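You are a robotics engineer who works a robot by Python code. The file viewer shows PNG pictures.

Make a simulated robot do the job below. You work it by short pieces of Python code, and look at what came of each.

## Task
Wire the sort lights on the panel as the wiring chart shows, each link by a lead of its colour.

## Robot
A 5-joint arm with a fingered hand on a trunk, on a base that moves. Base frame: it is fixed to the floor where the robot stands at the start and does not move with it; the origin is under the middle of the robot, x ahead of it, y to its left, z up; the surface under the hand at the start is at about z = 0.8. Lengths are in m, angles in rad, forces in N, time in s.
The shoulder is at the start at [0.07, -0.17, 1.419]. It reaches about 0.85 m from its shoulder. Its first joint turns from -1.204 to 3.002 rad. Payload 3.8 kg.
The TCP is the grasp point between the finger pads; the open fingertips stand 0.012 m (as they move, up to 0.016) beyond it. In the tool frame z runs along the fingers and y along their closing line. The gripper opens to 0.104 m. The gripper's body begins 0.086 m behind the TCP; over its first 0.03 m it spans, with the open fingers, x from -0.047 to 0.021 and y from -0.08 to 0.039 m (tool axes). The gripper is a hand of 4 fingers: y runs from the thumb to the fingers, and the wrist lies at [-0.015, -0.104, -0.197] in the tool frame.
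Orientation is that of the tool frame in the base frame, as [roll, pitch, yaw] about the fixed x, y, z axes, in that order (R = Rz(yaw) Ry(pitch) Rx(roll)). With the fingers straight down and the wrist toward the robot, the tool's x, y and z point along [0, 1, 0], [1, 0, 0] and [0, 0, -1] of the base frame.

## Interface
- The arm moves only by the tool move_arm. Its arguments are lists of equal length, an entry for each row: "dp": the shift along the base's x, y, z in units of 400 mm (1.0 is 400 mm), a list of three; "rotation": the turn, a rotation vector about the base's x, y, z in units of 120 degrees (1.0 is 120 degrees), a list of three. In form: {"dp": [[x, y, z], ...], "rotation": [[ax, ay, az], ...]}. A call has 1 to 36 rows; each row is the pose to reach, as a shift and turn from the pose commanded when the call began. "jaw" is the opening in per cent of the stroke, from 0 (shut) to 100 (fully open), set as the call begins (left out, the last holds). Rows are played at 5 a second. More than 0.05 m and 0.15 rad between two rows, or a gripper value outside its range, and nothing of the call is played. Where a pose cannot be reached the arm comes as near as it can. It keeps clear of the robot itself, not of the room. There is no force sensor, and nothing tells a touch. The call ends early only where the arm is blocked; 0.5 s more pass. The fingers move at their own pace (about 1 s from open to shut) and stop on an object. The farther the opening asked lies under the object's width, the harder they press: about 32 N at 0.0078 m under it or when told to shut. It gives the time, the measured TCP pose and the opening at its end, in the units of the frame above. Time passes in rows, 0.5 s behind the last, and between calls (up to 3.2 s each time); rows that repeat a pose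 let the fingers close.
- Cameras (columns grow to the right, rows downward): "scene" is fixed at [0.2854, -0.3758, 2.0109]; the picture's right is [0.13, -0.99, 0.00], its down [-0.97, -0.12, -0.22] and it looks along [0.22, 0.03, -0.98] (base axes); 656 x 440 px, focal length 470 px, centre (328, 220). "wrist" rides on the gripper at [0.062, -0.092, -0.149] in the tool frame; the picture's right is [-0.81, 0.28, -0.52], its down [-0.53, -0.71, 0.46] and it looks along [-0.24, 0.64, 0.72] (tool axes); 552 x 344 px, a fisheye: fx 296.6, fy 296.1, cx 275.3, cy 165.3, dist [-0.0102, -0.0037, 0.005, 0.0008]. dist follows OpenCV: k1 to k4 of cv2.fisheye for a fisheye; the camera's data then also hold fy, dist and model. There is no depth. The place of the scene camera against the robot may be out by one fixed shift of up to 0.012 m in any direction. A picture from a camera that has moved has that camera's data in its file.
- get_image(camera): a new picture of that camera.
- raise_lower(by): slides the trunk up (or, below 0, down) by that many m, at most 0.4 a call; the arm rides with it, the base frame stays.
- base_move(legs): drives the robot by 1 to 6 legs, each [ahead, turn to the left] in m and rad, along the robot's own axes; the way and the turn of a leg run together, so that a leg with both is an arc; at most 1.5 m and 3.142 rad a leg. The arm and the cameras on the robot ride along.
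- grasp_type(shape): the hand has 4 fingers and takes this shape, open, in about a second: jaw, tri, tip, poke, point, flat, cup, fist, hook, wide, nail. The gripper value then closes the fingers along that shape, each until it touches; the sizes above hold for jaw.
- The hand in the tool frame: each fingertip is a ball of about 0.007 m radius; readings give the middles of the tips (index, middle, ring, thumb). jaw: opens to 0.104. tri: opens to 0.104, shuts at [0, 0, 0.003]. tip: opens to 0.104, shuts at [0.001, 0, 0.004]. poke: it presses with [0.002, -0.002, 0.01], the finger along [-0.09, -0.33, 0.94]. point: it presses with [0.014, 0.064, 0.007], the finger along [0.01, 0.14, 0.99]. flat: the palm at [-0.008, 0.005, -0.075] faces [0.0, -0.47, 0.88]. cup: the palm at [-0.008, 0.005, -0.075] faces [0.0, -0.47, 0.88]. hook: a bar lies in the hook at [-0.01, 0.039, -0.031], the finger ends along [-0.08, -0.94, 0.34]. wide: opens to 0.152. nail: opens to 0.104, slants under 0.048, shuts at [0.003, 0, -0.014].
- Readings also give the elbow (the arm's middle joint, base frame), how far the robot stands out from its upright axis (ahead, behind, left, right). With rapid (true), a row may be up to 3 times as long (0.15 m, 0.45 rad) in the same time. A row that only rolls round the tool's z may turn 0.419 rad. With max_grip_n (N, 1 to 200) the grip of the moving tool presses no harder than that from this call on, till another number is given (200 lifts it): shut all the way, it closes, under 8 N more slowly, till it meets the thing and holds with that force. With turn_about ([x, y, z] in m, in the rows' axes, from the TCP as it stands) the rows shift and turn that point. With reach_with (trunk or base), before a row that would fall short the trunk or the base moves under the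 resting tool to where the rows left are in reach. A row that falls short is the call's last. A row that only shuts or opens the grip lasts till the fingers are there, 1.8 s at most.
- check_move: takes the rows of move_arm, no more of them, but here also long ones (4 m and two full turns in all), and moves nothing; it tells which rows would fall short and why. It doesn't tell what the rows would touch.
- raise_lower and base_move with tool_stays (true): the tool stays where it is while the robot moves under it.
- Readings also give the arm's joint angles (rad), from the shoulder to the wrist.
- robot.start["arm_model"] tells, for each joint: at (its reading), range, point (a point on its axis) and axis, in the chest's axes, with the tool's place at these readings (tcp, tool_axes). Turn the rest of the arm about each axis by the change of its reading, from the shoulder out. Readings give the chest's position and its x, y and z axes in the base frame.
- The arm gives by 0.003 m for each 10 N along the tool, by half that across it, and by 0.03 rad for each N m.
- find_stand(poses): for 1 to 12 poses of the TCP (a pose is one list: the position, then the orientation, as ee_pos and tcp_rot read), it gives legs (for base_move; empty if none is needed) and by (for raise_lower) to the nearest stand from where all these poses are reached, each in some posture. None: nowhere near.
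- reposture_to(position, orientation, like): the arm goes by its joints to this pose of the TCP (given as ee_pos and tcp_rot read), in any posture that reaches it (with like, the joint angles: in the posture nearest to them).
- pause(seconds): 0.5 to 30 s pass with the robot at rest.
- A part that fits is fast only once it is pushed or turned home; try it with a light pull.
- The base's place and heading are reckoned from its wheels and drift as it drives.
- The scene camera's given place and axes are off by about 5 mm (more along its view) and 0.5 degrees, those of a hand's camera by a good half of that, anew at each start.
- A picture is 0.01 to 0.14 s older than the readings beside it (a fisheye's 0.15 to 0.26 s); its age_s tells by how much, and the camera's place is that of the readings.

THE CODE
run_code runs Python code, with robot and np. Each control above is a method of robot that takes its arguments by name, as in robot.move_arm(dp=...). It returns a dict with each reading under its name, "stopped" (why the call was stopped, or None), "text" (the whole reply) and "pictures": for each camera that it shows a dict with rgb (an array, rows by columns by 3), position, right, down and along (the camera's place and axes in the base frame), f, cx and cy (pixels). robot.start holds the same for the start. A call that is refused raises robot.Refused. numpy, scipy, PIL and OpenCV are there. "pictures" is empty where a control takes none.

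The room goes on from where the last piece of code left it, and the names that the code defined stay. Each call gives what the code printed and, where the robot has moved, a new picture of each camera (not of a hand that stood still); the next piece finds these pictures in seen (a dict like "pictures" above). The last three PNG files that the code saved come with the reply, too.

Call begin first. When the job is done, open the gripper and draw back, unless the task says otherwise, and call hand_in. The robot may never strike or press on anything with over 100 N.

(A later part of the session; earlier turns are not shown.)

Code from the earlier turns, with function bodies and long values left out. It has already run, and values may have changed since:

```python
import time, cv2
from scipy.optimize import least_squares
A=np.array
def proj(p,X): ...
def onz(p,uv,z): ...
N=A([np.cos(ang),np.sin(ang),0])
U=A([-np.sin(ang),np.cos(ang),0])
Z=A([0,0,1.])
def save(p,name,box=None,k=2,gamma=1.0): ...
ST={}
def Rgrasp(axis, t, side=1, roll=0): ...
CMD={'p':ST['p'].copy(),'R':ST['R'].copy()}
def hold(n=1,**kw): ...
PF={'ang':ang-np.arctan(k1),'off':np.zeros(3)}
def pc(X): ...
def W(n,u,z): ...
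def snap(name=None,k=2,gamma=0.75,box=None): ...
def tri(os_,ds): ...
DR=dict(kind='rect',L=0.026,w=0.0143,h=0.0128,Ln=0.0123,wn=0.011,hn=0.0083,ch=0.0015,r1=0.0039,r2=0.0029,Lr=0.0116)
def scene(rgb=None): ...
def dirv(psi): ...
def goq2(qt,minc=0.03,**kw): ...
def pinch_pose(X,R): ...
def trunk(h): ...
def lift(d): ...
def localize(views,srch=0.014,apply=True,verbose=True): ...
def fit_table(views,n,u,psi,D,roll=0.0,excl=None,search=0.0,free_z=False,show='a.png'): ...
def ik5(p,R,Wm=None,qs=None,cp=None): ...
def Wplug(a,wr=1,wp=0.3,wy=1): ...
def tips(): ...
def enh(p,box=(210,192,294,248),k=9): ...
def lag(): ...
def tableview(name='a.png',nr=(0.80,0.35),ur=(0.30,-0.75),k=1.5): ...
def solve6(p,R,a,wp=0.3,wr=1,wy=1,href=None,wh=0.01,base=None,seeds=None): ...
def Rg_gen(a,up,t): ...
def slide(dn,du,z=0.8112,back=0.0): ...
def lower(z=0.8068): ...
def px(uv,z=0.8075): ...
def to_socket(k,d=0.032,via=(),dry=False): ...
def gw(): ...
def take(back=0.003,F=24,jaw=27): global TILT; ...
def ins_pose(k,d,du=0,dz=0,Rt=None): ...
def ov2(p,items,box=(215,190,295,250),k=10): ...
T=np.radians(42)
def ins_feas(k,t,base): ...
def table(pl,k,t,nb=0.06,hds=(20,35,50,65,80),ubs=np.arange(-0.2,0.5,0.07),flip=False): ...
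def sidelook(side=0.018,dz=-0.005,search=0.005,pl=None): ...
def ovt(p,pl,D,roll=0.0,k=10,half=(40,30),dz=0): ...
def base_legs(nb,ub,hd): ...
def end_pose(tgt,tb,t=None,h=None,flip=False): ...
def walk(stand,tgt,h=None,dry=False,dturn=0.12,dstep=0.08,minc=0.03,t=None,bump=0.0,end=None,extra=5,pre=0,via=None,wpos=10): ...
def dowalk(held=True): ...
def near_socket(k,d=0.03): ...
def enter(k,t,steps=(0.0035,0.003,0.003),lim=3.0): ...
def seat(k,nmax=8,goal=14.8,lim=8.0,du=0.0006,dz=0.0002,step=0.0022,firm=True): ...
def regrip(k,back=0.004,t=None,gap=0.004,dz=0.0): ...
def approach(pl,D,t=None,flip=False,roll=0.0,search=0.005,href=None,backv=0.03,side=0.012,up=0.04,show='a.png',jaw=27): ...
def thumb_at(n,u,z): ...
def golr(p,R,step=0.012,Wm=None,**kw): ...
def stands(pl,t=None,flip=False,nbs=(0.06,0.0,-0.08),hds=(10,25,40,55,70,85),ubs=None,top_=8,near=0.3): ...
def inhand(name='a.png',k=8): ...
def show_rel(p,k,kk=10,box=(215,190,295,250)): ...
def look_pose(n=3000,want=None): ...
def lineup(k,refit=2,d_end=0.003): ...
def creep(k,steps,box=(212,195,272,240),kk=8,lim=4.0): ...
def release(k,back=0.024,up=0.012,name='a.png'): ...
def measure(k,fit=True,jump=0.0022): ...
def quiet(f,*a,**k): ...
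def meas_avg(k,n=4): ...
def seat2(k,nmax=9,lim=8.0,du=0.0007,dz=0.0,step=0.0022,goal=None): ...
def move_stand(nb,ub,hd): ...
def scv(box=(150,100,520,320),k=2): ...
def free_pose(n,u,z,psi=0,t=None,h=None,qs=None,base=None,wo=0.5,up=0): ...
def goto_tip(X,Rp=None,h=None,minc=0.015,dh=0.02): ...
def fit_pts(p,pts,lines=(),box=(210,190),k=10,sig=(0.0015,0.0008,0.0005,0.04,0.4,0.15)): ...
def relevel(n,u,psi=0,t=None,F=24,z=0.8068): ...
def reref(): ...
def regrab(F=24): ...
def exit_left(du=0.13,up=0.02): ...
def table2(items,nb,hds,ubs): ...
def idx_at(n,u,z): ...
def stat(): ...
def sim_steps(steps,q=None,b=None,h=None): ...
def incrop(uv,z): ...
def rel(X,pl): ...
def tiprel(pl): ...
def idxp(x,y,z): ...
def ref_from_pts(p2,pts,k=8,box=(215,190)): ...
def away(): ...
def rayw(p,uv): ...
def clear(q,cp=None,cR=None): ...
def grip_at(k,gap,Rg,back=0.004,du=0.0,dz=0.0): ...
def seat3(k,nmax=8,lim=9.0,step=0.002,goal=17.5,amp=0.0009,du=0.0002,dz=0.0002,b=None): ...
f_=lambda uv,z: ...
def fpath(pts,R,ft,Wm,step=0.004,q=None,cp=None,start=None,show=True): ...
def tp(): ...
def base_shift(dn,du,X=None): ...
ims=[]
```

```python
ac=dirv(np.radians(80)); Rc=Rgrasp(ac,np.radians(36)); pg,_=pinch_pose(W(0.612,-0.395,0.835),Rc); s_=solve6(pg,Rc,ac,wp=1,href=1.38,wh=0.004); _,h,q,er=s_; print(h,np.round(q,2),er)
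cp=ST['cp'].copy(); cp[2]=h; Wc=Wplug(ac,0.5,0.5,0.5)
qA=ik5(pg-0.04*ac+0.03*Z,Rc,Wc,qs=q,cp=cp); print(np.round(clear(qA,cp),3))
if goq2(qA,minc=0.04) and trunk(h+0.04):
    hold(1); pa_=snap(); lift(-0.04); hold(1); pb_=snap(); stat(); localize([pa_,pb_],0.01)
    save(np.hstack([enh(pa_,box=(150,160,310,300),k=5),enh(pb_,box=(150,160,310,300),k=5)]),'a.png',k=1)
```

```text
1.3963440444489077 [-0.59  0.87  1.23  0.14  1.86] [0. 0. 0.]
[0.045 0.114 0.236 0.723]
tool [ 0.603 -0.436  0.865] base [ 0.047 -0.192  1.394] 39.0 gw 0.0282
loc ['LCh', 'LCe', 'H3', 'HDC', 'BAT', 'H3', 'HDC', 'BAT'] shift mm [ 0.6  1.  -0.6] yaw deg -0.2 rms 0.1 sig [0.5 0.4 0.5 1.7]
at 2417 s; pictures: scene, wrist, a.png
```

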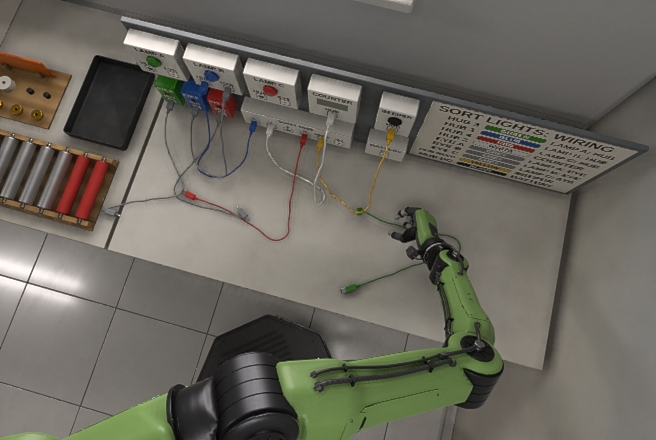

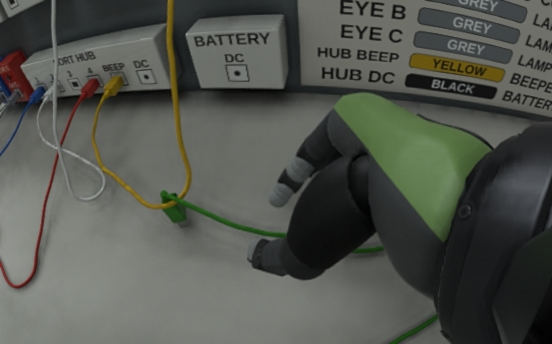

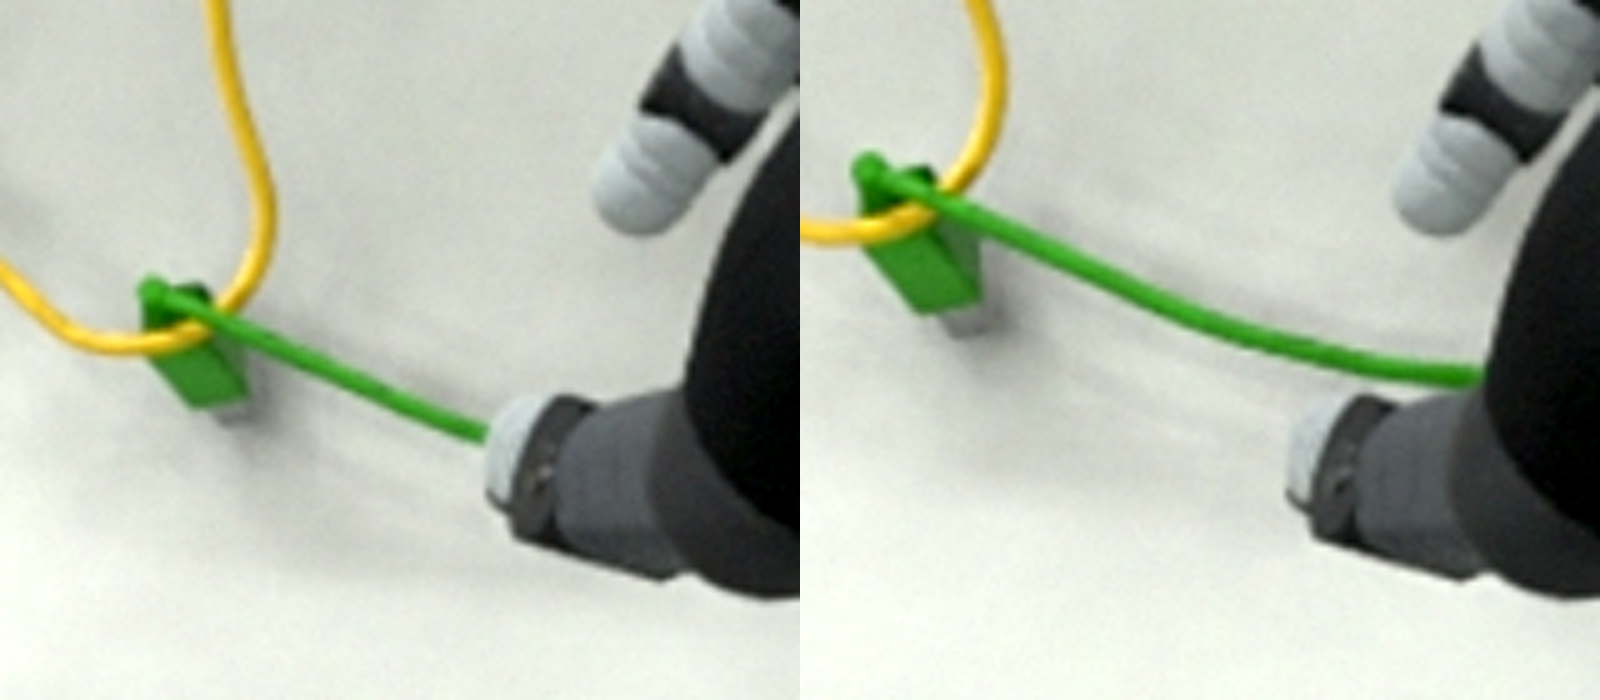

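```python
def green_cols(p,x0,x1,y0,y1):
    a=p['rgb'].astype(float); g=a[...,1]-(a[...,0]+a[...,2])/2; out=[]
    for x in range(x0,x1):
        w=np.clip(g[y0:y1,x]-8,0,None)
        if w.sum()>20: out.append((x,y0+(w*np.arange(y1-y0)).sum()/w.sum()))
    return A(out)
s=scene(); obs=[(pa_,green_cols(pa_,203,245,220,255)),(pb_,green_cols(pb_,190,283,195,242)),(s,green_cols(s,370,390,208,228))]
us=np.linspace(-0.34,-0.50,81)
def curve(x,us=us): t_=(us+0.4)/0.1; return A([W(np.polyval(x[:3],t),u,np.polyval(x[3:],t)) for t,u in zip(t_,us)])
def f(x):
    C=curve(x); out=[]
    for (p,uv),w in zip(obs,(1,1,0.5)):
        c=proj(p,C); o=np.argsort(c[:,0]); out+=list(w*(np.interp(uv[:,0],c[o,0],c[o,1])-uv[:,1]))
    return A(out)
o=least_squares(f,[0,0,0.61,0,-0.02,0.83],loss='soft_l1',f_scale=0.3,x_scale=0.01); xc=o.x; print(np.round(xc,4),np.sqrt(np.mean(o.fun**2)))
print(np.round(pc(curve(xc,A([-0.35,-0.37,-0.39,-0.41,-0.43,-0.46]))),4))
X,e=tri([pa_['position'],pb_['position']],[rayw(pa_,(150+155/5-0.5,160+290/5-0.5)),rayw(pb_,(150+70/5-0.5,160+167/5-0.5))]); print('junction',np.round(pc(X)[0],4),e)
X,e=tri([pa_['position'],pb_['position']],[rayw(pa_,(150+235/5-0.5,160+420/5-0.5)),rayw(pb_,(150+168/5-0.5,160+335/5-0.5))]); print('nose',np.round(pc(X)[0],4),e)
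```

```text
[-0.0403  0.0386  0.6183  0.1453 -0.0416  0.8208] 0.17607808371829467
[[ 0.6275 -0.35    0.8363]
 [ 0.6262 -0.37    0.8214]
 [ 0.6217 -0.39    0.8181]
 [ 0.614  -0.41    0.8264]
 [ 0.603  -0.43    0.8463]
 [ 0.5806 -0.46    0.898 ]]
junction [ 0.6227 -0.3459  0.8513] [0.0006101718050128462, 0.0006101718050128171]
nose [ 0.6204 -0.3445  0.7975] [0.0008259512944690493, 0.000825951294469136]
at 2417 s; pictures: none, as the robot has not moved
```

```python
def f2(x):
    J=pc(curve(x,A([-0.346])))[0]; return np.r_[f(x),(J[0]-0.6227)/0.001*0.5,(J[2]-0.850)/0.001*0.5,x[0]/0.01*0.3,x[3]/0.01*0.3]
o=least_squares(f2,[0,0,0.61,0,0.04,0.83],loss='soft_l1',f_scale=0.5,x_scale=0.01); xc=o.x; print(np.round(xc,4),np.sqrt(np.mean(o.fun**2)))
print(np.round(pc(curve(xc,A([-0.35,-0.37,-0.39,-0.41,-0.43,-0.46]))),4)); print([len(o_[1]) for o_ in obs]); print(np.round(o.fun[-24:],1))
```

```text
[-0.0289  0.0255  0.6195  0.1296 -0.0101  0.8176] 0.4004688124837714
[[ 0.625  -0.35    0.845 ]
 [ 0.6245 -0.37    0.8262]
 [ 0.6218 -0.39    0.8179]
 [ 0.6167 -0.41    0.8199]
 [ 0.6093 -0.43    0.8323]
 [ 0.5938 -0.46    0.8704]]
[42, 93, 2]
[-0.1 -0.   0.   0.   0.  -0.  -0.   0.  -0.  -0.  -0.  -0.  -0.  -0.  -0.  -0.  -0.  -0.  -0.5 -0.4  1.1 -0.  -0.9  3.9]
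at 2417 s; pictures: none, as the robot has not moved
```

```python
def dark_cols(p,x0,x1,yf,r=4):
    a=p['rgb'].astype(float)[...,0]; out=[]
    for x in range(x0,x1):
        y=int(round(yf(x))); c=a[y-r:y+r+1,x]; w=np.clip(np.percentile(c,80)-c-6,0,None)
        if w.sum()>20: out.append((x,y-r+(w*np.arange(2*r+1)).sum()/w.sum()))
    return A(out)
sc_=dark_cols(s,369,398,lambda x:213+(x-367)*0.47,r=3); print(np.round(sc_,1).tolist()); obs[2]=(s,sc_)
o=least_squares(f2,[0,0,0.61,0,0.04,0.83],loss='soft_l1',f_scale=0.5,x_scale=0.01); xc=o.x; print(np.round(xc,4),np.sqrt(np.mean(o.fun**2)))
print(np.round(pc(curve(xc,A([-0.35,-0.37,-0.39,-0.41,-0.43,-0.46]))),4)); print(np.round(o.fun[-34:],1)); print(proj(s,W(0.6227,-0.346,0.851)))
save(enh(s,box=(345,195,415,240),k=12),'a.png',k=1)
```

```text
[[369.0, 213.7], [370.0, 214.3], [371.0, 214.7], [372.0, 215.5], [373.0, 215.9], [374.0, 216.4], [375.0, 217.1], [376.0, 217.6], [377.0, 218.1], [378.0, 218.6], [379.0, 219.3], [380.0, 219.7], [381.0, 220.2], [382.0, 220.6], [383.0, 221.0], [384.0, 221.3], [385.0, 221.5], [386.0, 222.1], [387.0, 222.4], [388.0, 222.6], [389.0, 223.0], [390.0, 223.3], [391.0, 223.5], [392.0, 223.6], [393.0, 223.8], [394.0, 224.1], [395.0, 224.3], [396.0, 224.5], [397.0, 224.6]]
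[-0.0161  0.019   0.6197  0.1043  0.0048  0.817 ] 0.36643073929170533
[[ 0.6252 -0.35    0.8455]
 [ 0.624  -0.37    0.8278]
 [ 0.6215 -0.39    0.8185]
 [ 0.6177 -0.41    0.8176]
 [ 0.6126 -0.43    0.825 ]
 [ 0.6025 -0.46    0.8517]]
[ 0.1 -0.3 -0.3 -0.3 -0.4 -0.4 -0.3 -0.4 -0.4 -0.4 -0.5 -0.6 -0.5 -0.6 -0.5 -0.5 -0.4 -0.3 -0.4 -0.3 -0.2 -0.2 -0.1 -0.   0.1  0.2  0.2  0.3  0.4
  0.5  1.3 -0.  -0.5  3.1]
[[359.6774 208.6288]]
at 2417 s; pictures: a.png
```

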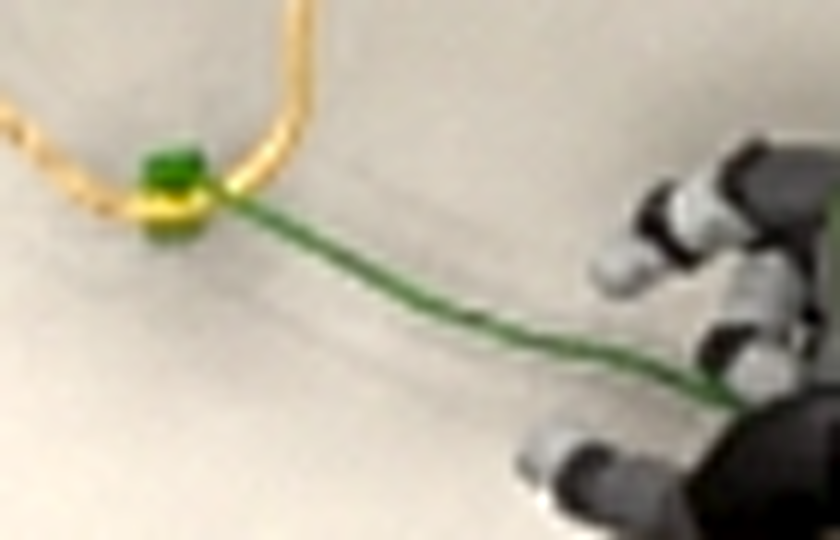

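```python
from scipy.interpolate import CubicSpline
kn=A([-0.53,-0.48,-0.44,-0.405,-0.375,-0.346]); us=np.linspace(-0.34,-0.53,96)
def curve(x,us=us): return PF['off']+CubicSpline(kn,x[:6])(us)[:,None]*N+us[:,None]*U+CubicSpline(kn,x[6:12])(us)[:,None]*Z
def f3(x):
    C=curve(x); out=[]
    for i,((p,uv),w) in enumerate(zip(obs,(1,1,0.7))):
        c=proj(p,C); o=np.argsort(c[:,0]); out+=list(w*(np.interp(uv[:,0],c[o,0],c[o,1])-uv[:,1]+(x[12] if i==2 else 0))*np.sqrt(30/len(uv)))
    return np.r_[out,(x[5]-0.6227)/0.001,(x[11]-0.850)/0.001,(x[6]-0.8027)/0.001,np.diff(x[:6],2)/0.006,np.diff(x[6:12],2)/0.008,x[12]/0.5]
o=least_squares(f3,[0.61]*5+[0.62,0.803,0.805,0.812,0.822,0.835,0.85,0],x_scale=[0.01]*12+[1]); xc=o.x; print(np.round(xc,4),np.sqrt(np.mean(o.fun**2)))
print(np.round(pc(curve(xc,A([-0.35,-0.37,-0.38,-0.39,-0.41,-0.43,-0.46]))),4))
```

```text
[0.6183 0.6178 0.6171 0.618  0.622  0.6226 0.8027 0.8089 0.8143 0.8186 0.8297 0.8498 0.6543] 0.2267081379921417
[[ 0.623  -0.35    0.8464]
 [ 0.6226 -0.37    0.8325]
 [ 0.6214 -0.38    0.8272]
 [ 0.6199 -0.39    0.823 ]
 [ 0.6176 -0.41    0.8177]
 [ 0.617  -0.43    0.8152]
 [ 0.6174 -0.46    0.8119]]
at 2417 s; pictures: none, as the robot has not moved
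```

```python
hold(3,jaw=20); print(gw())
Xc=curve(xc,A([-0.383]))[0]; pg,_=pinch_pose(Xc+0.0012*Rc[:,2],Rc)
golr(pg-0.012*ac+0.02*Z,Rc,Wm=Wc); hold(1); e=ST['p']-CMD['p']; print(lag())
golr(pg-0.8*e,Rc,step=0.004,Wm=Wc); hold(1); print(np.round(pc(Xc)[0],4),tp().tolist(),gw()); p=snap(); im=enh(p,box=(200,170,320,270),k=8).copy()
for X_,col in ((Xc,(255,0,255)),(tips()[[0,3]].mean(0),(0,255,255))):
    uv=(proj(p,X_)[0]-[200,170]+0.5)*8; cv2.drawMarker(im,(int(uv[0]),int(uv[1])),col,0,14,1)
save(im,'a.png',k=1)
```

```text
0.0179
[-3.1  0.4 -1.5]
[ 0.621  -0.383   0.8259] [[0.6384, -0.3851, 0.8259], [0.6042, -0.3788, 0.8253]] 0.0198
at 2422 s; pictures: scene, wrist, a.png
```

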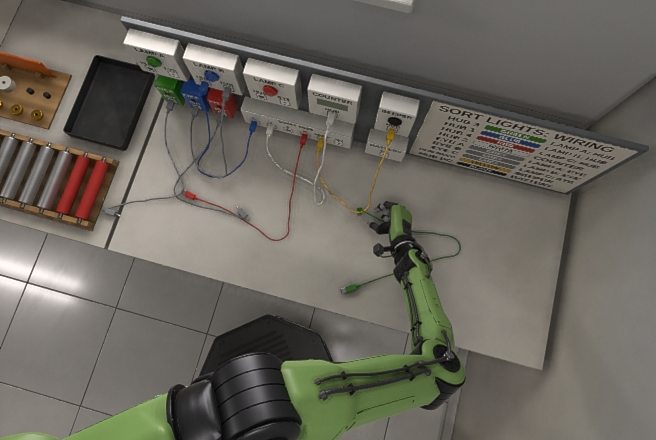

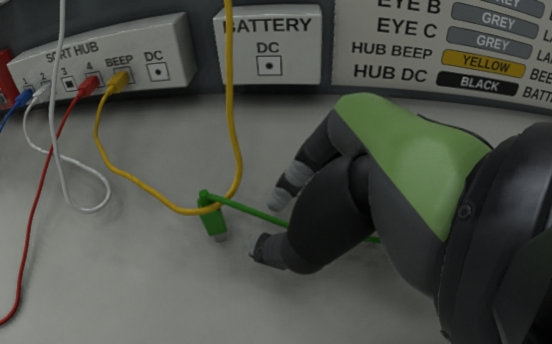

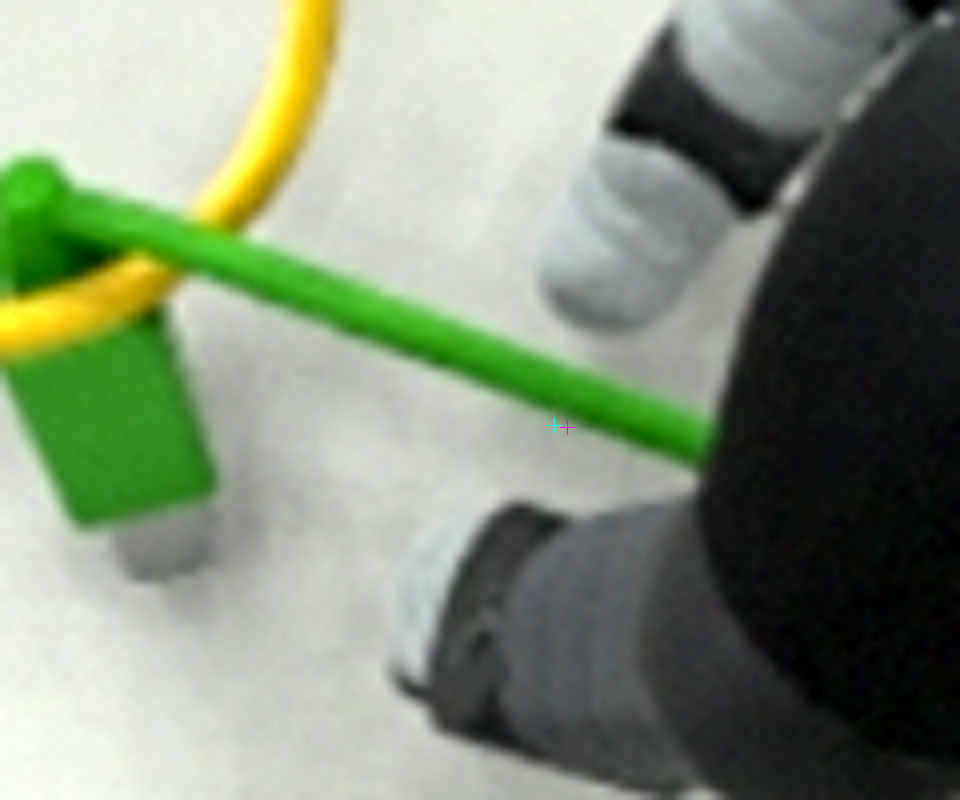

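```python
obs=obs[:3]+[(p,green_cols(p,232,287,196,232))]
def f3(x):
    C=curve(x); out=[]
    for i,((p_,uv),w) in enumerate(zip(obs,(1,1,0.7,1))):
        c=proj(p_,C); o=np.argsort(c[:,0]); out+=list(w*(np.interp(uv[:,0],c[o,0],c[o,1])-uv[:,1]+x[12+i])*np.sqrt(30/len(uv)))
    J=W(x[5],-0.346,x[11])
    for i,uv in ((0,(150+155/5-0.5,160+290/5-0.5)),(1,(150+70/5-0.5,160+167/5-0.5)),(3,(200+35/8-0.5,170+190/8-0.5))): out.append((proj(obs[i][0],J)[0,1]-uv[1]+x[12+i])/0.5)
    return np.r_[out,(x[6]-0.8027)/0.001,np.diff(x[:6],2)/0.003,np.diff(x[6:12],2)/0.004,x[12:16]/A([0.8,0.8,0.5,0.8])]
o=least_squares(f3,[0.61]*5+[0.62,0.803,0.805,0.812,0.822,0.835,0.85,0,0,0,0],x_scale=[0.01]*12+[1]*4); xc=o.x; print(np.round(xc,4),np.sqrt(np.mean(o.fun**2)))
print(np.round(pc(curve(xc,A([-0.35,-0.37,-0.383,-0.39,-0.41,-0.43,-0.46]))),4))
```

```text
[ 0.6165  0.6148  0.613   0.6128  0.6176  0.6216  0.8028  0.8137  0.8235  0.8325  0.8419  0.8526 -0.8192  0.4103  0.1472  0.0968] 0.20225013741118755
[[ 0.6213 -0.35    0.8511]
 [ 0.6185 -0.37    0.8437]
 [ 0.6161 -0.383   0.8392]
 [ 0.6148 -0.39    0.837 ]
 [ 0.6125 -0.41    0.8311]
 [ 0.6125 -0.43    0.826 ]
 [ 0.614  -0.46    0.8186]]
at 2422 s; pictures: none, as the robot has not moved
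```

```python
Xc=curve(xc,A([-0.384]))[0]; d=Xc+0.001*Rc[:,2]-tips()[[0,3]].mean(0); golr(CMD['p']+d,Rc,step=0.004,Wm=Wc); hold(3,jaw=9); print(np.round(pc(Xc)[0],4),tp().tolist(),gw())
p=snap(); im=enh(p,box=(200,170,320,270),k=8).copy()
for X_,col in ((Xc,(255,0,255)),(tips()[[0,3]].mean(0),(0,255,255))):
    uv=(proj(p,X_)[0]-[200,170]+0.5)*8; cv2.drawMarker(im,(int(uv[0]),int(uv[1])),col,0,14,1)
save(im,'a.png',k=1)
```

```text
[ 0.6159 -0.384   0.8389] [[0.6296, -0.3854, 0.8388], [0.6048, -0.3832, 0.8391]] 0.0098
at 2425 s; pictures: scene, wrist, a.png
```

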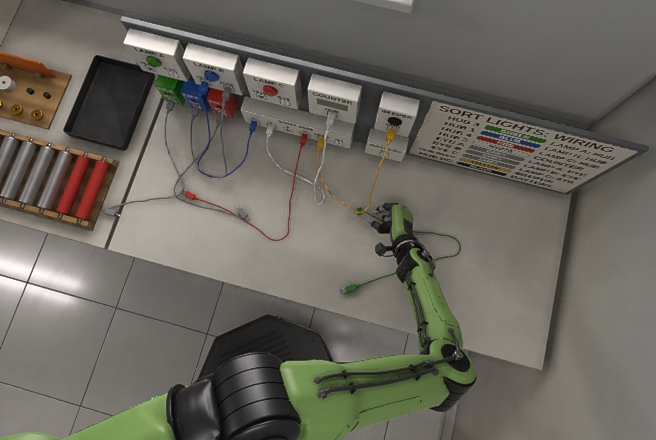

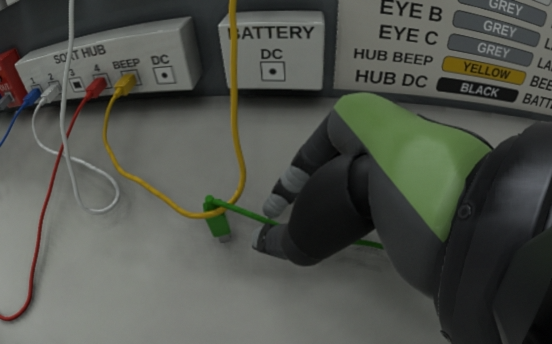

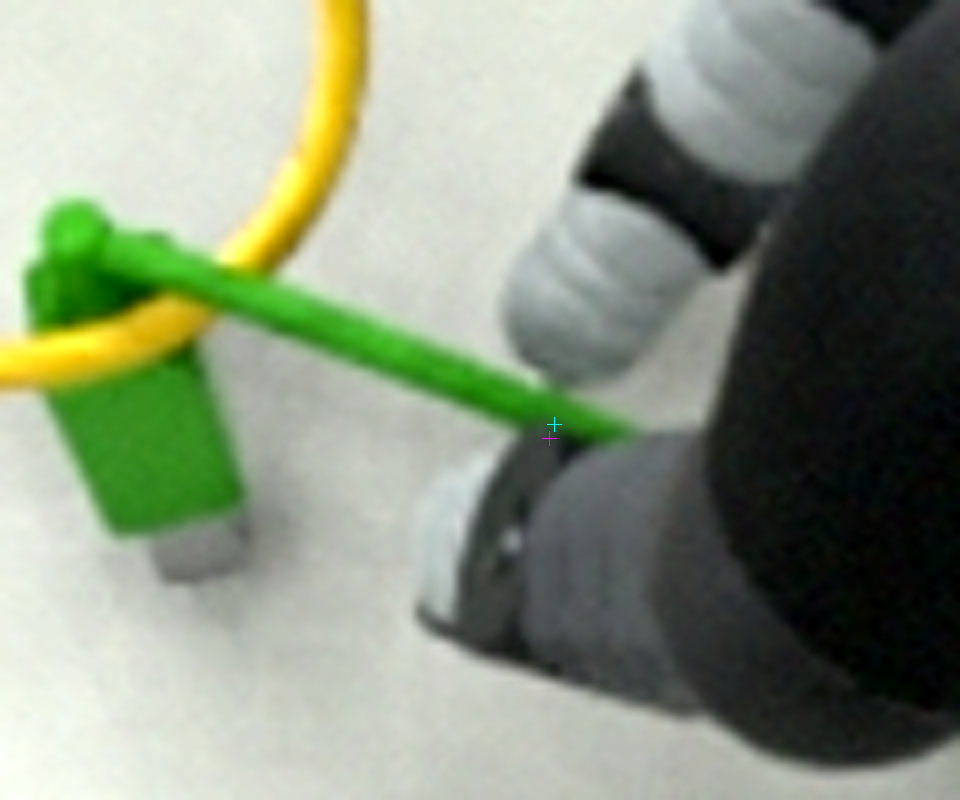

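```python
hold(3,jaw=0,max_grip_n=12); print(gw(),ST['r']['grip_width']); ims=[enh(snap(),box=(185,165,315,275),k=4)]
for d in (0.015,0.02):
    lift(d); hold(1); print(gw()); ims.append(enh(snap(),box=(185,165,315,275),k=4))
save(np.hstack(ims),'a.png',k=1)
```

```text
-0.0017 0.0004
-0.0019
-0.0019
at 2430 s; pictures: scene, wrist, a.png
```

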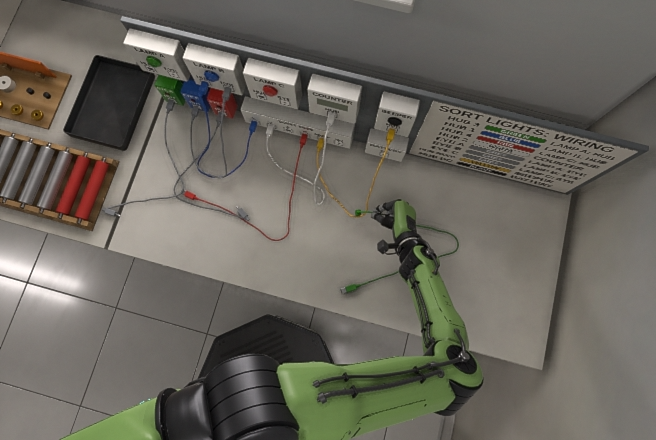

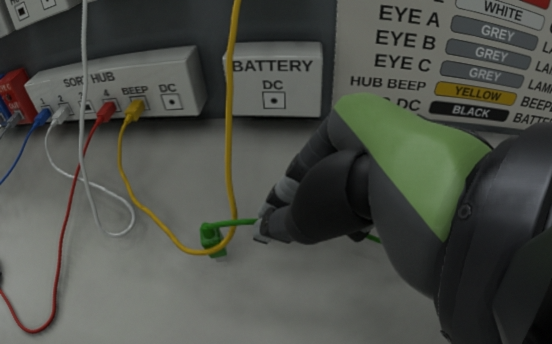

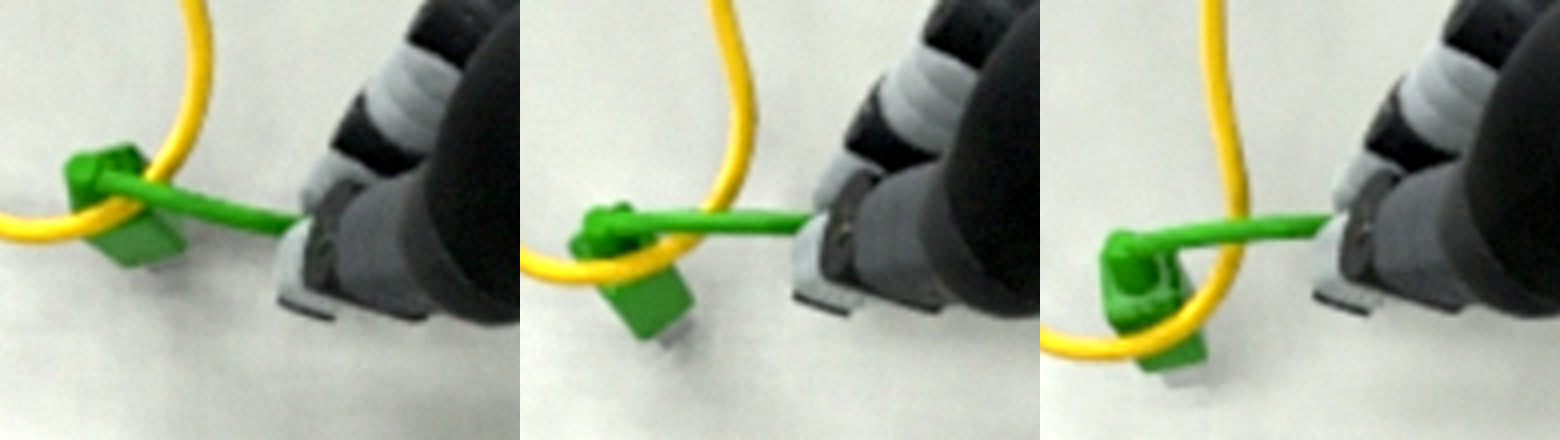

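```python
ims=[]
for d in (0.02,0.025):
    lift(d); hold(1); print(gw()); ims.append(enh(snap(),box=(175,180,315,320),k=4))
stat(); save(np.hstack(ims),'a.png',k=1)
```

```text
-0.0019
-0.0019
tool [ 0.617 -0.386  0.921] base [ 0.046 -0.194  1.472] 39.2 gw -0.0019
at 2432 s; pictures: scene, wrist, a.png
```

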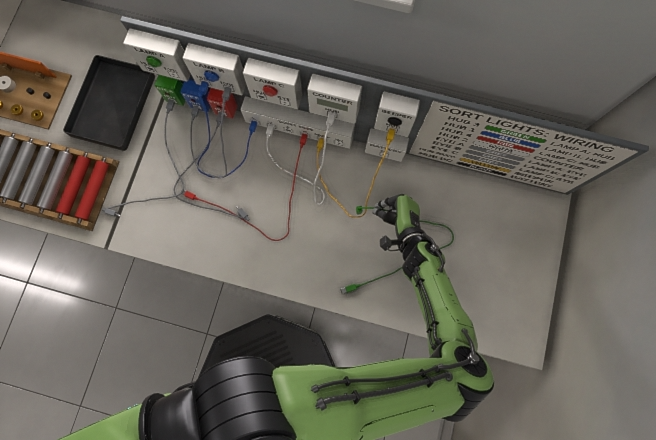

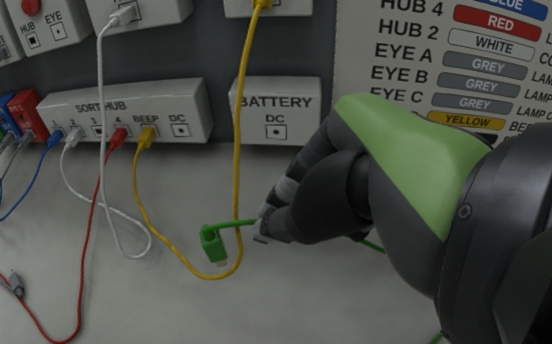

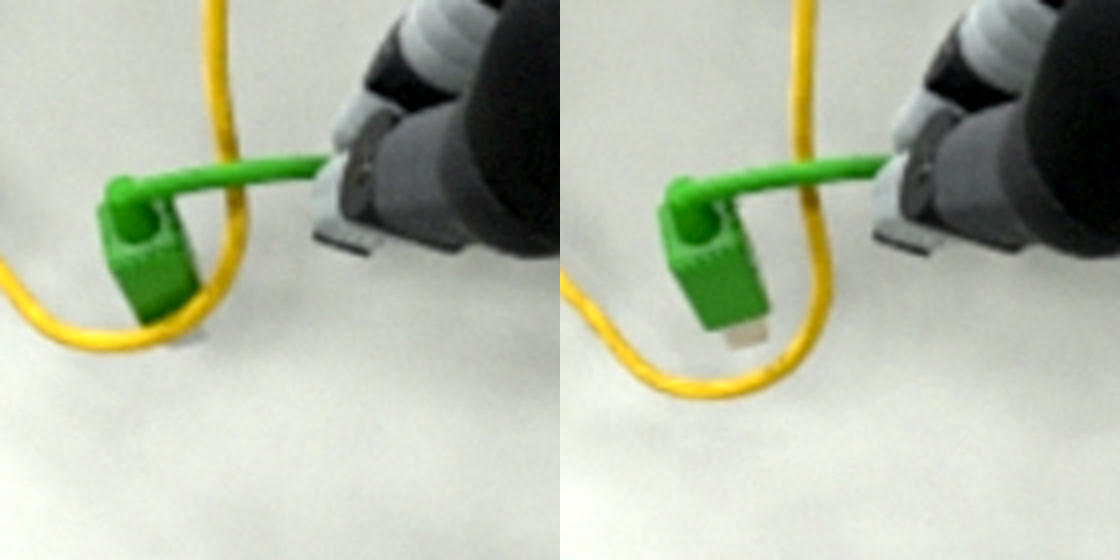

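```python
Wf=Wplug(ac,0.3,0.3,0.5); ims=[]
golr(CMD['p']+0.01*Z,Rc,Wm=Wf); golr(CMD['p']-0.06*N,Rc,step=0.006,Wm=Wf); golr(CMD['p']-0.06*U,Rc,step=0.006,Wm=Wf); hold(2); ims.append(enh(snap(),box=(175,180,315,320),k=4)); stat()
lift(-0.05); hold(3); p=snap(); ims.append(enh(p,box=(175,180,315,320),k=4)); stat(); print(np.round(ST['q'],2))
save(np.hstack(ims),'a.png',k=1)
```

```text
tool [ 0.558 -0.446  0.929] base [ 0.047 -0.194  1.477] 39.2 gw -0.0019
tool [ 0.556 -0.445  0.881] base [ 0.046 -0.194  1.427] 39.2 gw -0.0019
[-0.81  1.    1.26  0.28  2.07]
at 2442 s; pictures: scene, wrist, a.png
```

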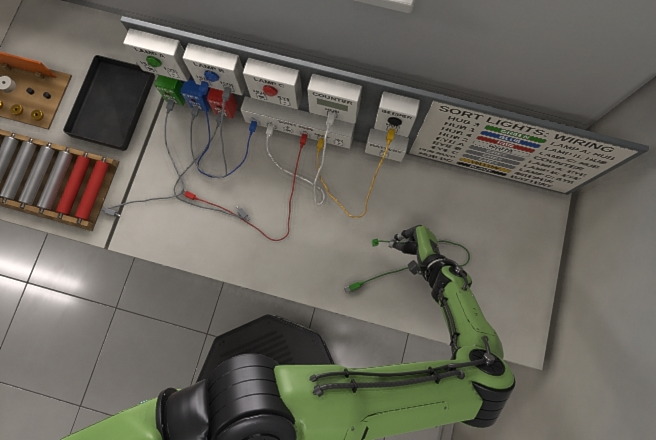

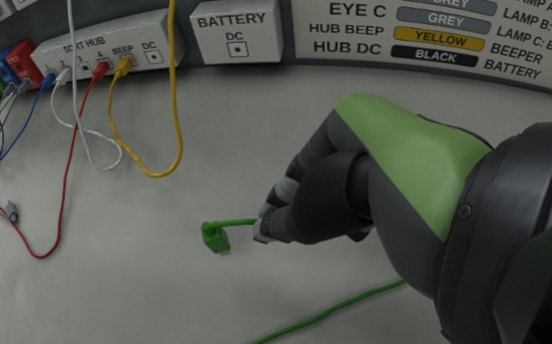

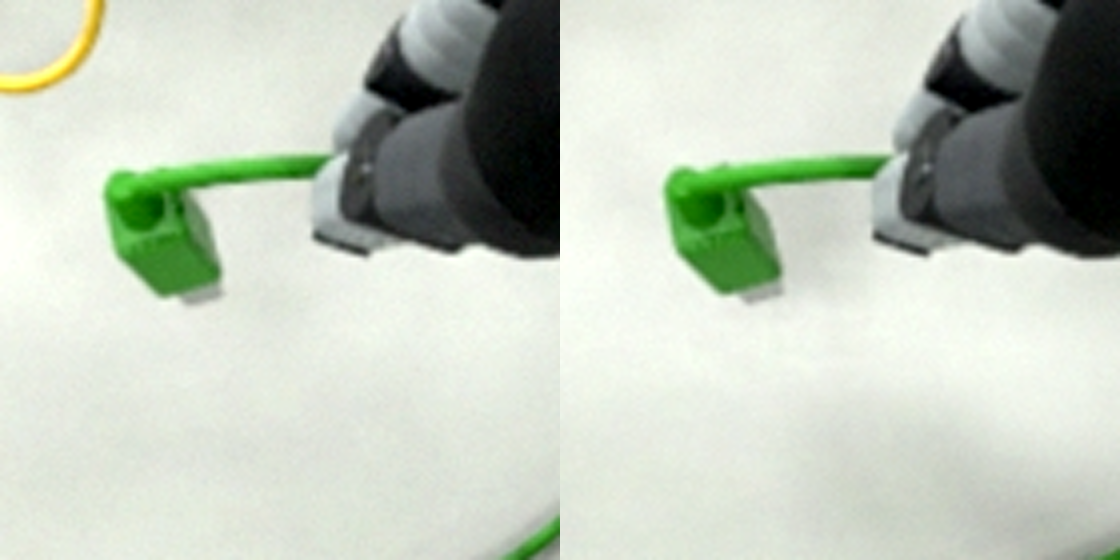

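```python
ims=[]; R_=CMD['R']
lift(-0.024); hold(1); ims.append(enh(snap(),box=(175,190,295,290),k=4))
for du,dz in ((-0.018,-0.008),(-0.016,-0.012),(-0.012,-0.014)):
    golr(CMD['p']+du*U+0.1*du*N,R_,step=0.004,Wm=Wf); lift(dz); hold(1); ims.append(enh(snap(),box=(175,190,295,290),k=4))
stat(); save(np.vstack([np.hstack(ims[:2]),np.hstack(ims[2:])]),'a.png',k=1.3)
```

```text
tool [ 0.552 -0.491  0.824] base [ 0.045 -0.194  1.367] 39.2 gw -0.0019
at 2450 s; pictures: scene, wrist, a.png
```

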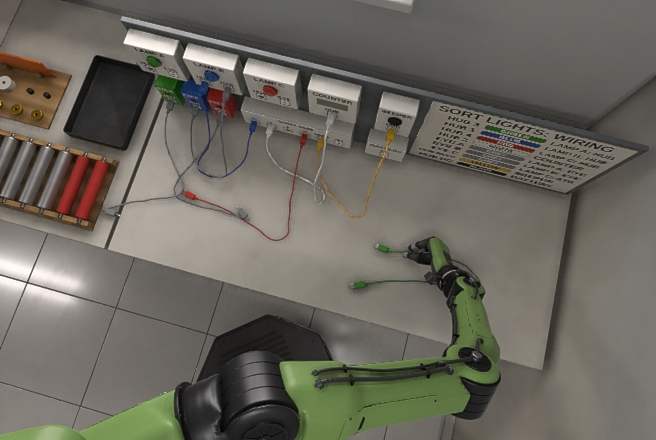

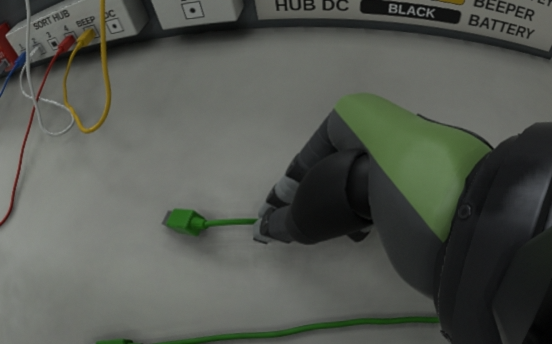

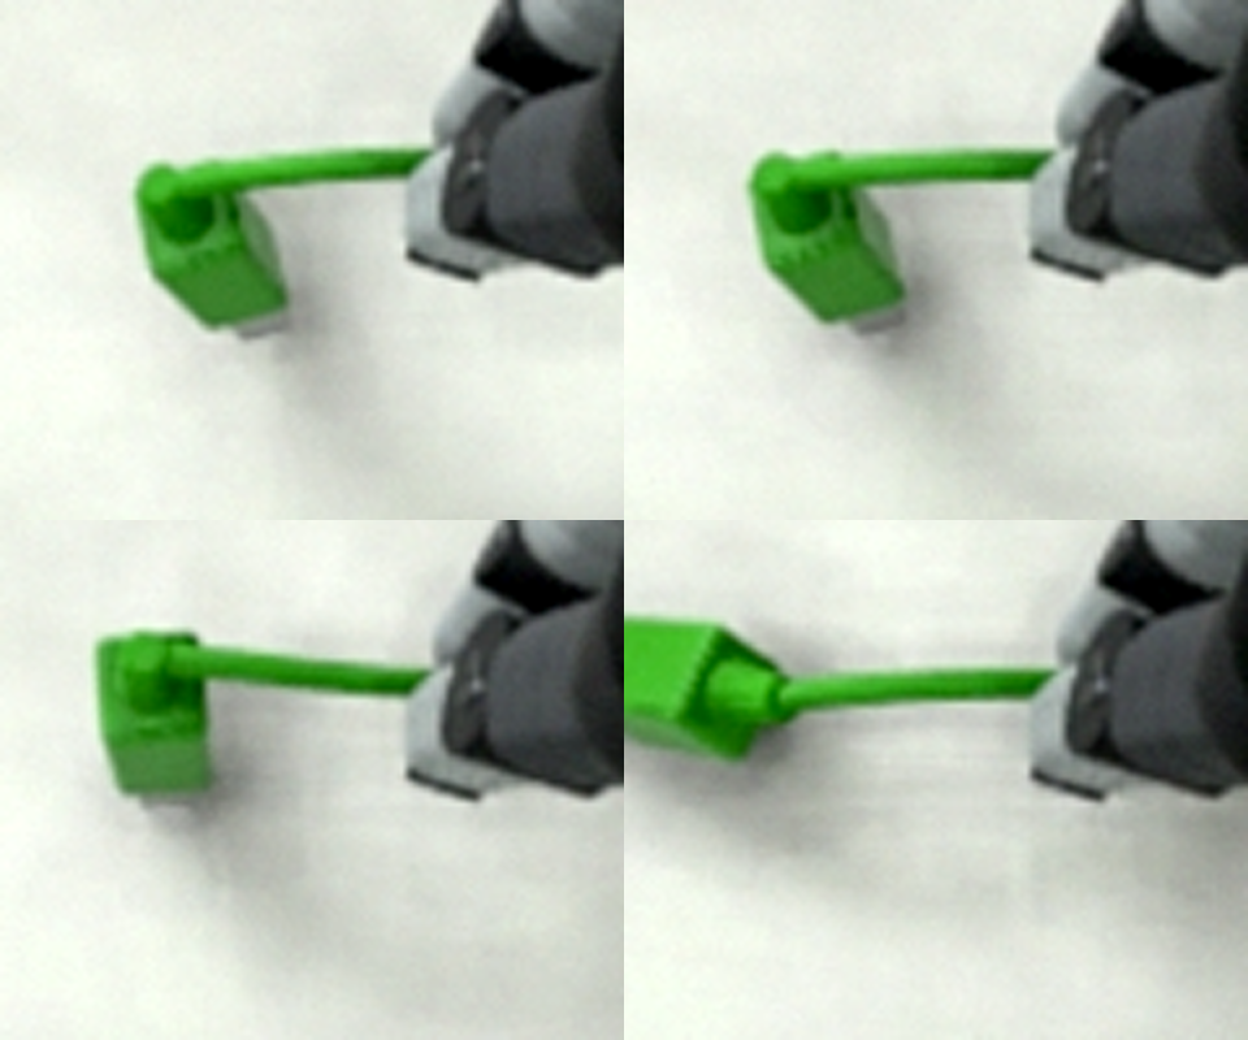

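```python
lift(-0.009); hold(1); p=snap(); c=pc(onz(p,[(186,221)],0.8075))[0]; print(c)
pa=fit_table([p],c[0],c[1],80,DR,roll=0,search=0.006,show=None); pb=fit_table([p],c[0],c[1],80,DR,roll=np.pi/2,search=0.006,show=None)
save(np.vstack([ovt(p,pa,DR,0,k=10,half=(35,22)),ovt(p,pb,DR,np.pi/2,k=10,half=(35,22))]),'a.png',k=1)
```

```text
[ 0.5467 -0.4297  0.8075]
plug [ 0.5488 -0.425   0.8074] 83.3 cost 0.38
plug [ 0.5479 -0.426   0.808 ] 85.2 cost 0.39
at 2451 s; pictures: scene, wrist, a.png
```

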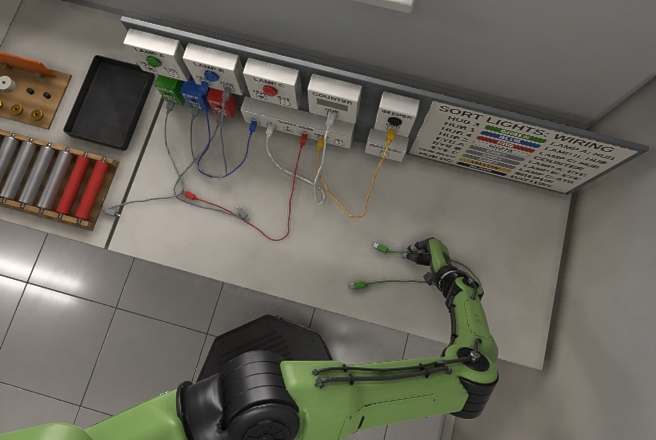

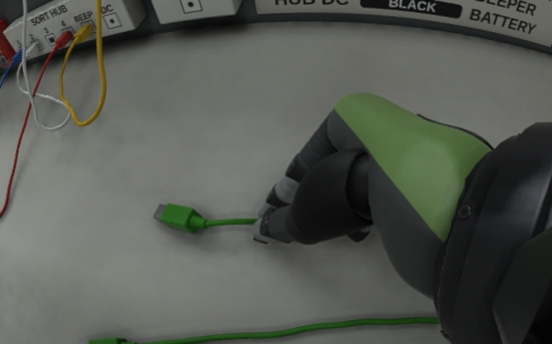

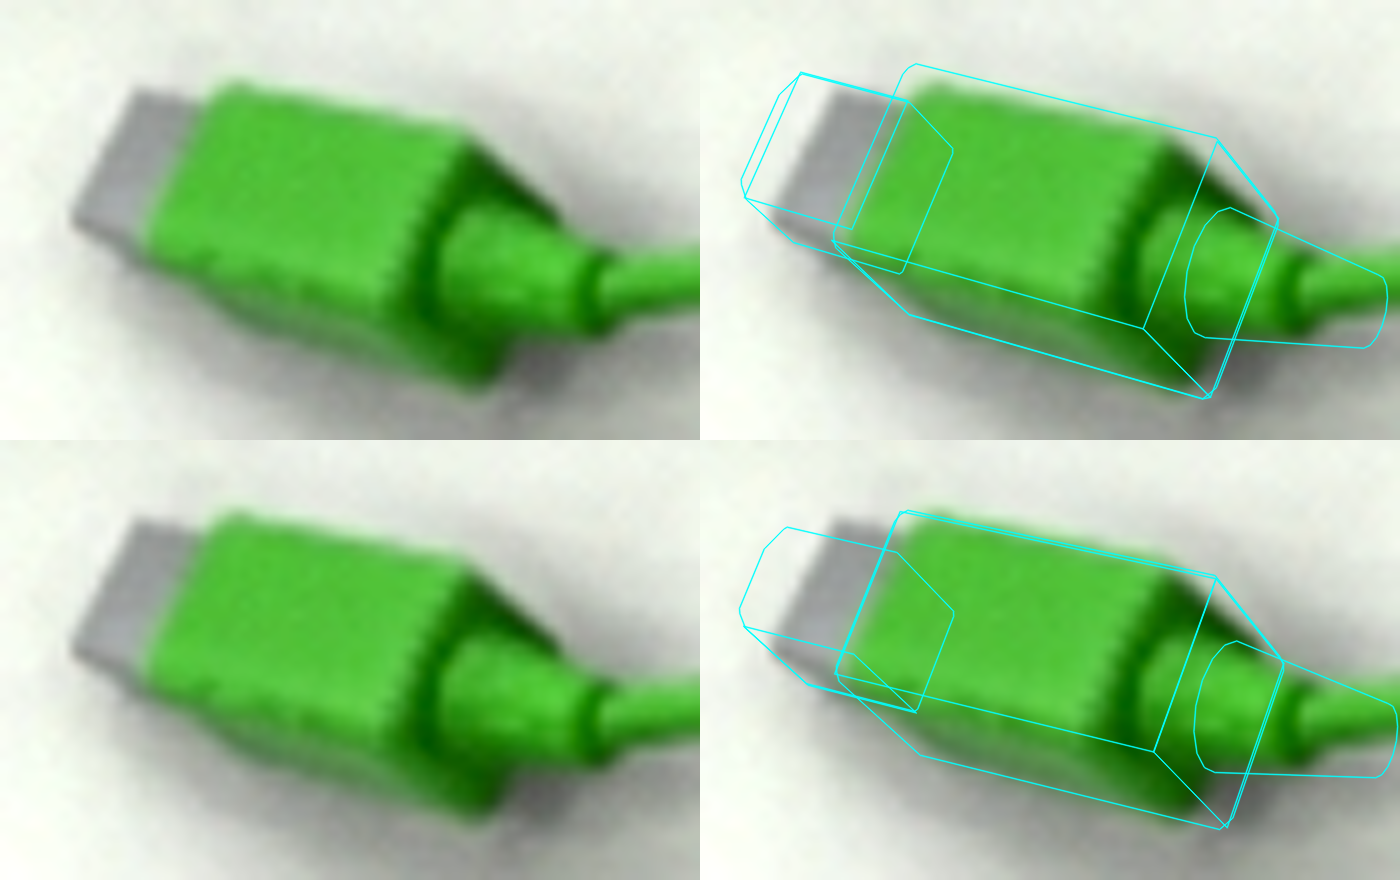

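```python
print(tp()); lift(0.8095-tips()[[0,3],2].min()); hold(1); hold(3,jaw=27); hold(1); lift(0.045); hold(1); p=snap()
pl=fit_table([p],0.549,-0.425,83,DR,roll=0,search=0.012,show=None); save(ovt(p,pl,DR,0,k=7,half=(45,35)),'a.png',k=1)
```

```text
[[ 0.5588 -0.4869  0.81  ]
 [ 0.5457 -0.4868  0.8117]]
plug [ 0.5495 -0.4248  0.8074] 92.9 cost 0.18
at 2456 s; pictures: scene, wrist, a.png
```

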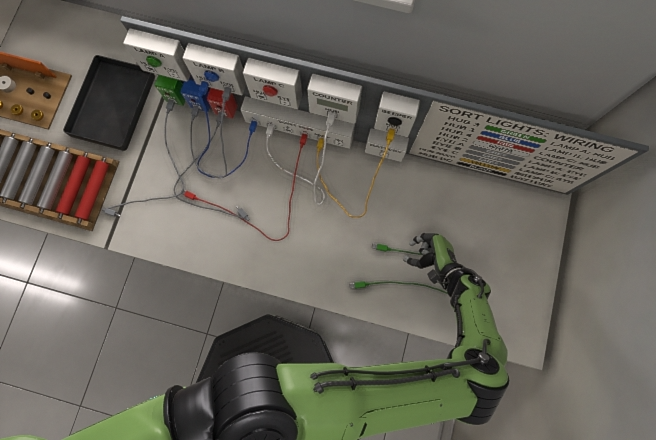

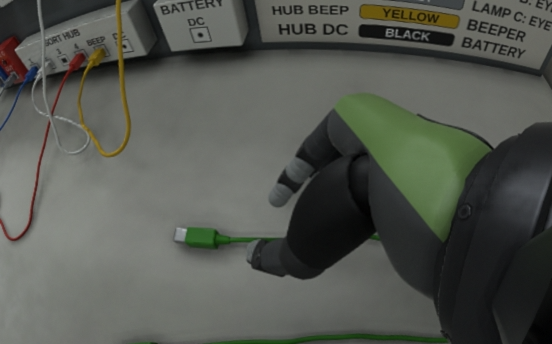

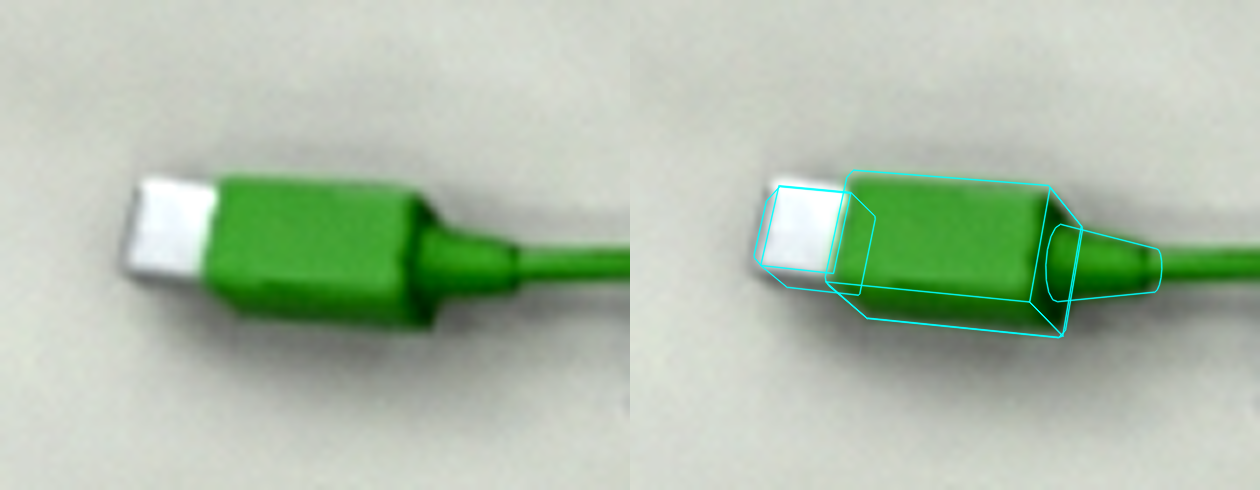

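```python
PL=(pl[0],pl[1],93.5)
table(PL,'H3',T,nb=0.06,hds=(5,15,25,42,50),ubs=(0.03,0.08,0.13))
```

```text
5 0.03 h 1.05 q [-0.66, 1.74, 1.17, 0.96, 2.29] e [0, 0, 0] | -
5 0.08 h 1.03 q [-0.66, 1.76, 0.99, 1.07, 2.3] e [0, 3, -3] | -
5 0.13 h 1.03 q [-0.68, 1.76, 0.88, 1.04, 2.28] e [-1, 8, -8] | -
15 0.03 h 1.15 q [-0.74, 1.49, 0.98, 1.01, 2.13] e [0, 0, 0] | -
15 0.08 h 1.09 q [-0.72, 1.55, 0.74, 1.25, 2.19] e [0, 0, 0] | -
15 0.13 h 1.03 q [-0.69, 1.6, 0.51, 1.4, 2.25] e [-1, 3, -3] | -
25 0.03 h 1.20 q [-0.75, 1.28, 0.72, 1.15, 2.04] e [0, 0, 0] | -
25 0.08 h 1.13 q [-0.73, 1.36, 0.45, 1.41, 2.12] e [0, 0, 0] | -
25 0.13 h 1.03 q [-0.7, 1.46, 0.13, 1.64, 2.22] e [-1, 4, -4] | -
42 0.03 h 1.20 q [-0.7, 1.06, 0.08, 1.53, 2.0] e [2, 2, 0] | h 1.15 q [0.05, 0.94, 1.88, -1.92, 2.52] e [0, 0, 0]
42 0.08 h 1.19 q [-0.82, 1.11, 0.08, 1.41, 2.04] e [6, 12, -4] | h 1.23 q [-0.15, 0.94, 1.72, -1.64, 2.68] e [0, 0, 0]
42 0.13 h 1.19 q [-0.9, 1.13, 0.08, 1.26, 2.06] e [9, 22, -9] | h 1.28 q [-0.25, 0.95, 1.57, -1.43, 2.76] e [0, 0, 0]
50 0.03 h 1.24 q [-0.83, 0.98, 0.08, 1.37, 2.01] e [9, 11, -1] | h 1.27 q [-0.24, 0.92, 1.65, -1.63, 2.83] e [0, 0, 0]
50 0.08 h 1.22 q [-0.93, 1.01, 0.08, 1.27, 2.05] e [13, 20, -5] | h 1.32 q [-0.33, 0.93, 1.51, -1.43, 2.9] e [0, 0, 0]
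50 0.13 h 1.21 q [-1.02, 1.03, 0.08, 1.14, 2.09] e [15, 29, -10] | h 1.35 q [-0.39, 0.93, 1.37, -1.25, 2.95] e [0, 0, 0]
at 2456 s; pictures: none, as the robot has not moved
```

```python
if move_stand(0.058,0.045,20):
    pl=approach(PL,DR,backv=0.03,jaw=27,search=0.008)
```

```text
loc ['LAe', 'LCh', 'LCe'] shift mm [-1.5 -9.   0.2] yaw deg -0.66 rms 0.04 sig [0.8 0.6 0.6 2.6]
loc ['LAe', 'LCh', 'LCe'] shift mm [0.  0.  0.2] yaw deg -0.02 rms 0.04 sig [0.7 0.6 0.6 2.5]
stand [0.059 0.04  1.47 ] 20.6
h 1.169 [-0.75  1.38  0.79  1.12  2.09] err deg [ 0. -0.  0.]
plug [ 0.5537 -0.4239  0.8074] 95.4 cost 0.21
at 2480 s; pictures: scene, wrist, a.png
```

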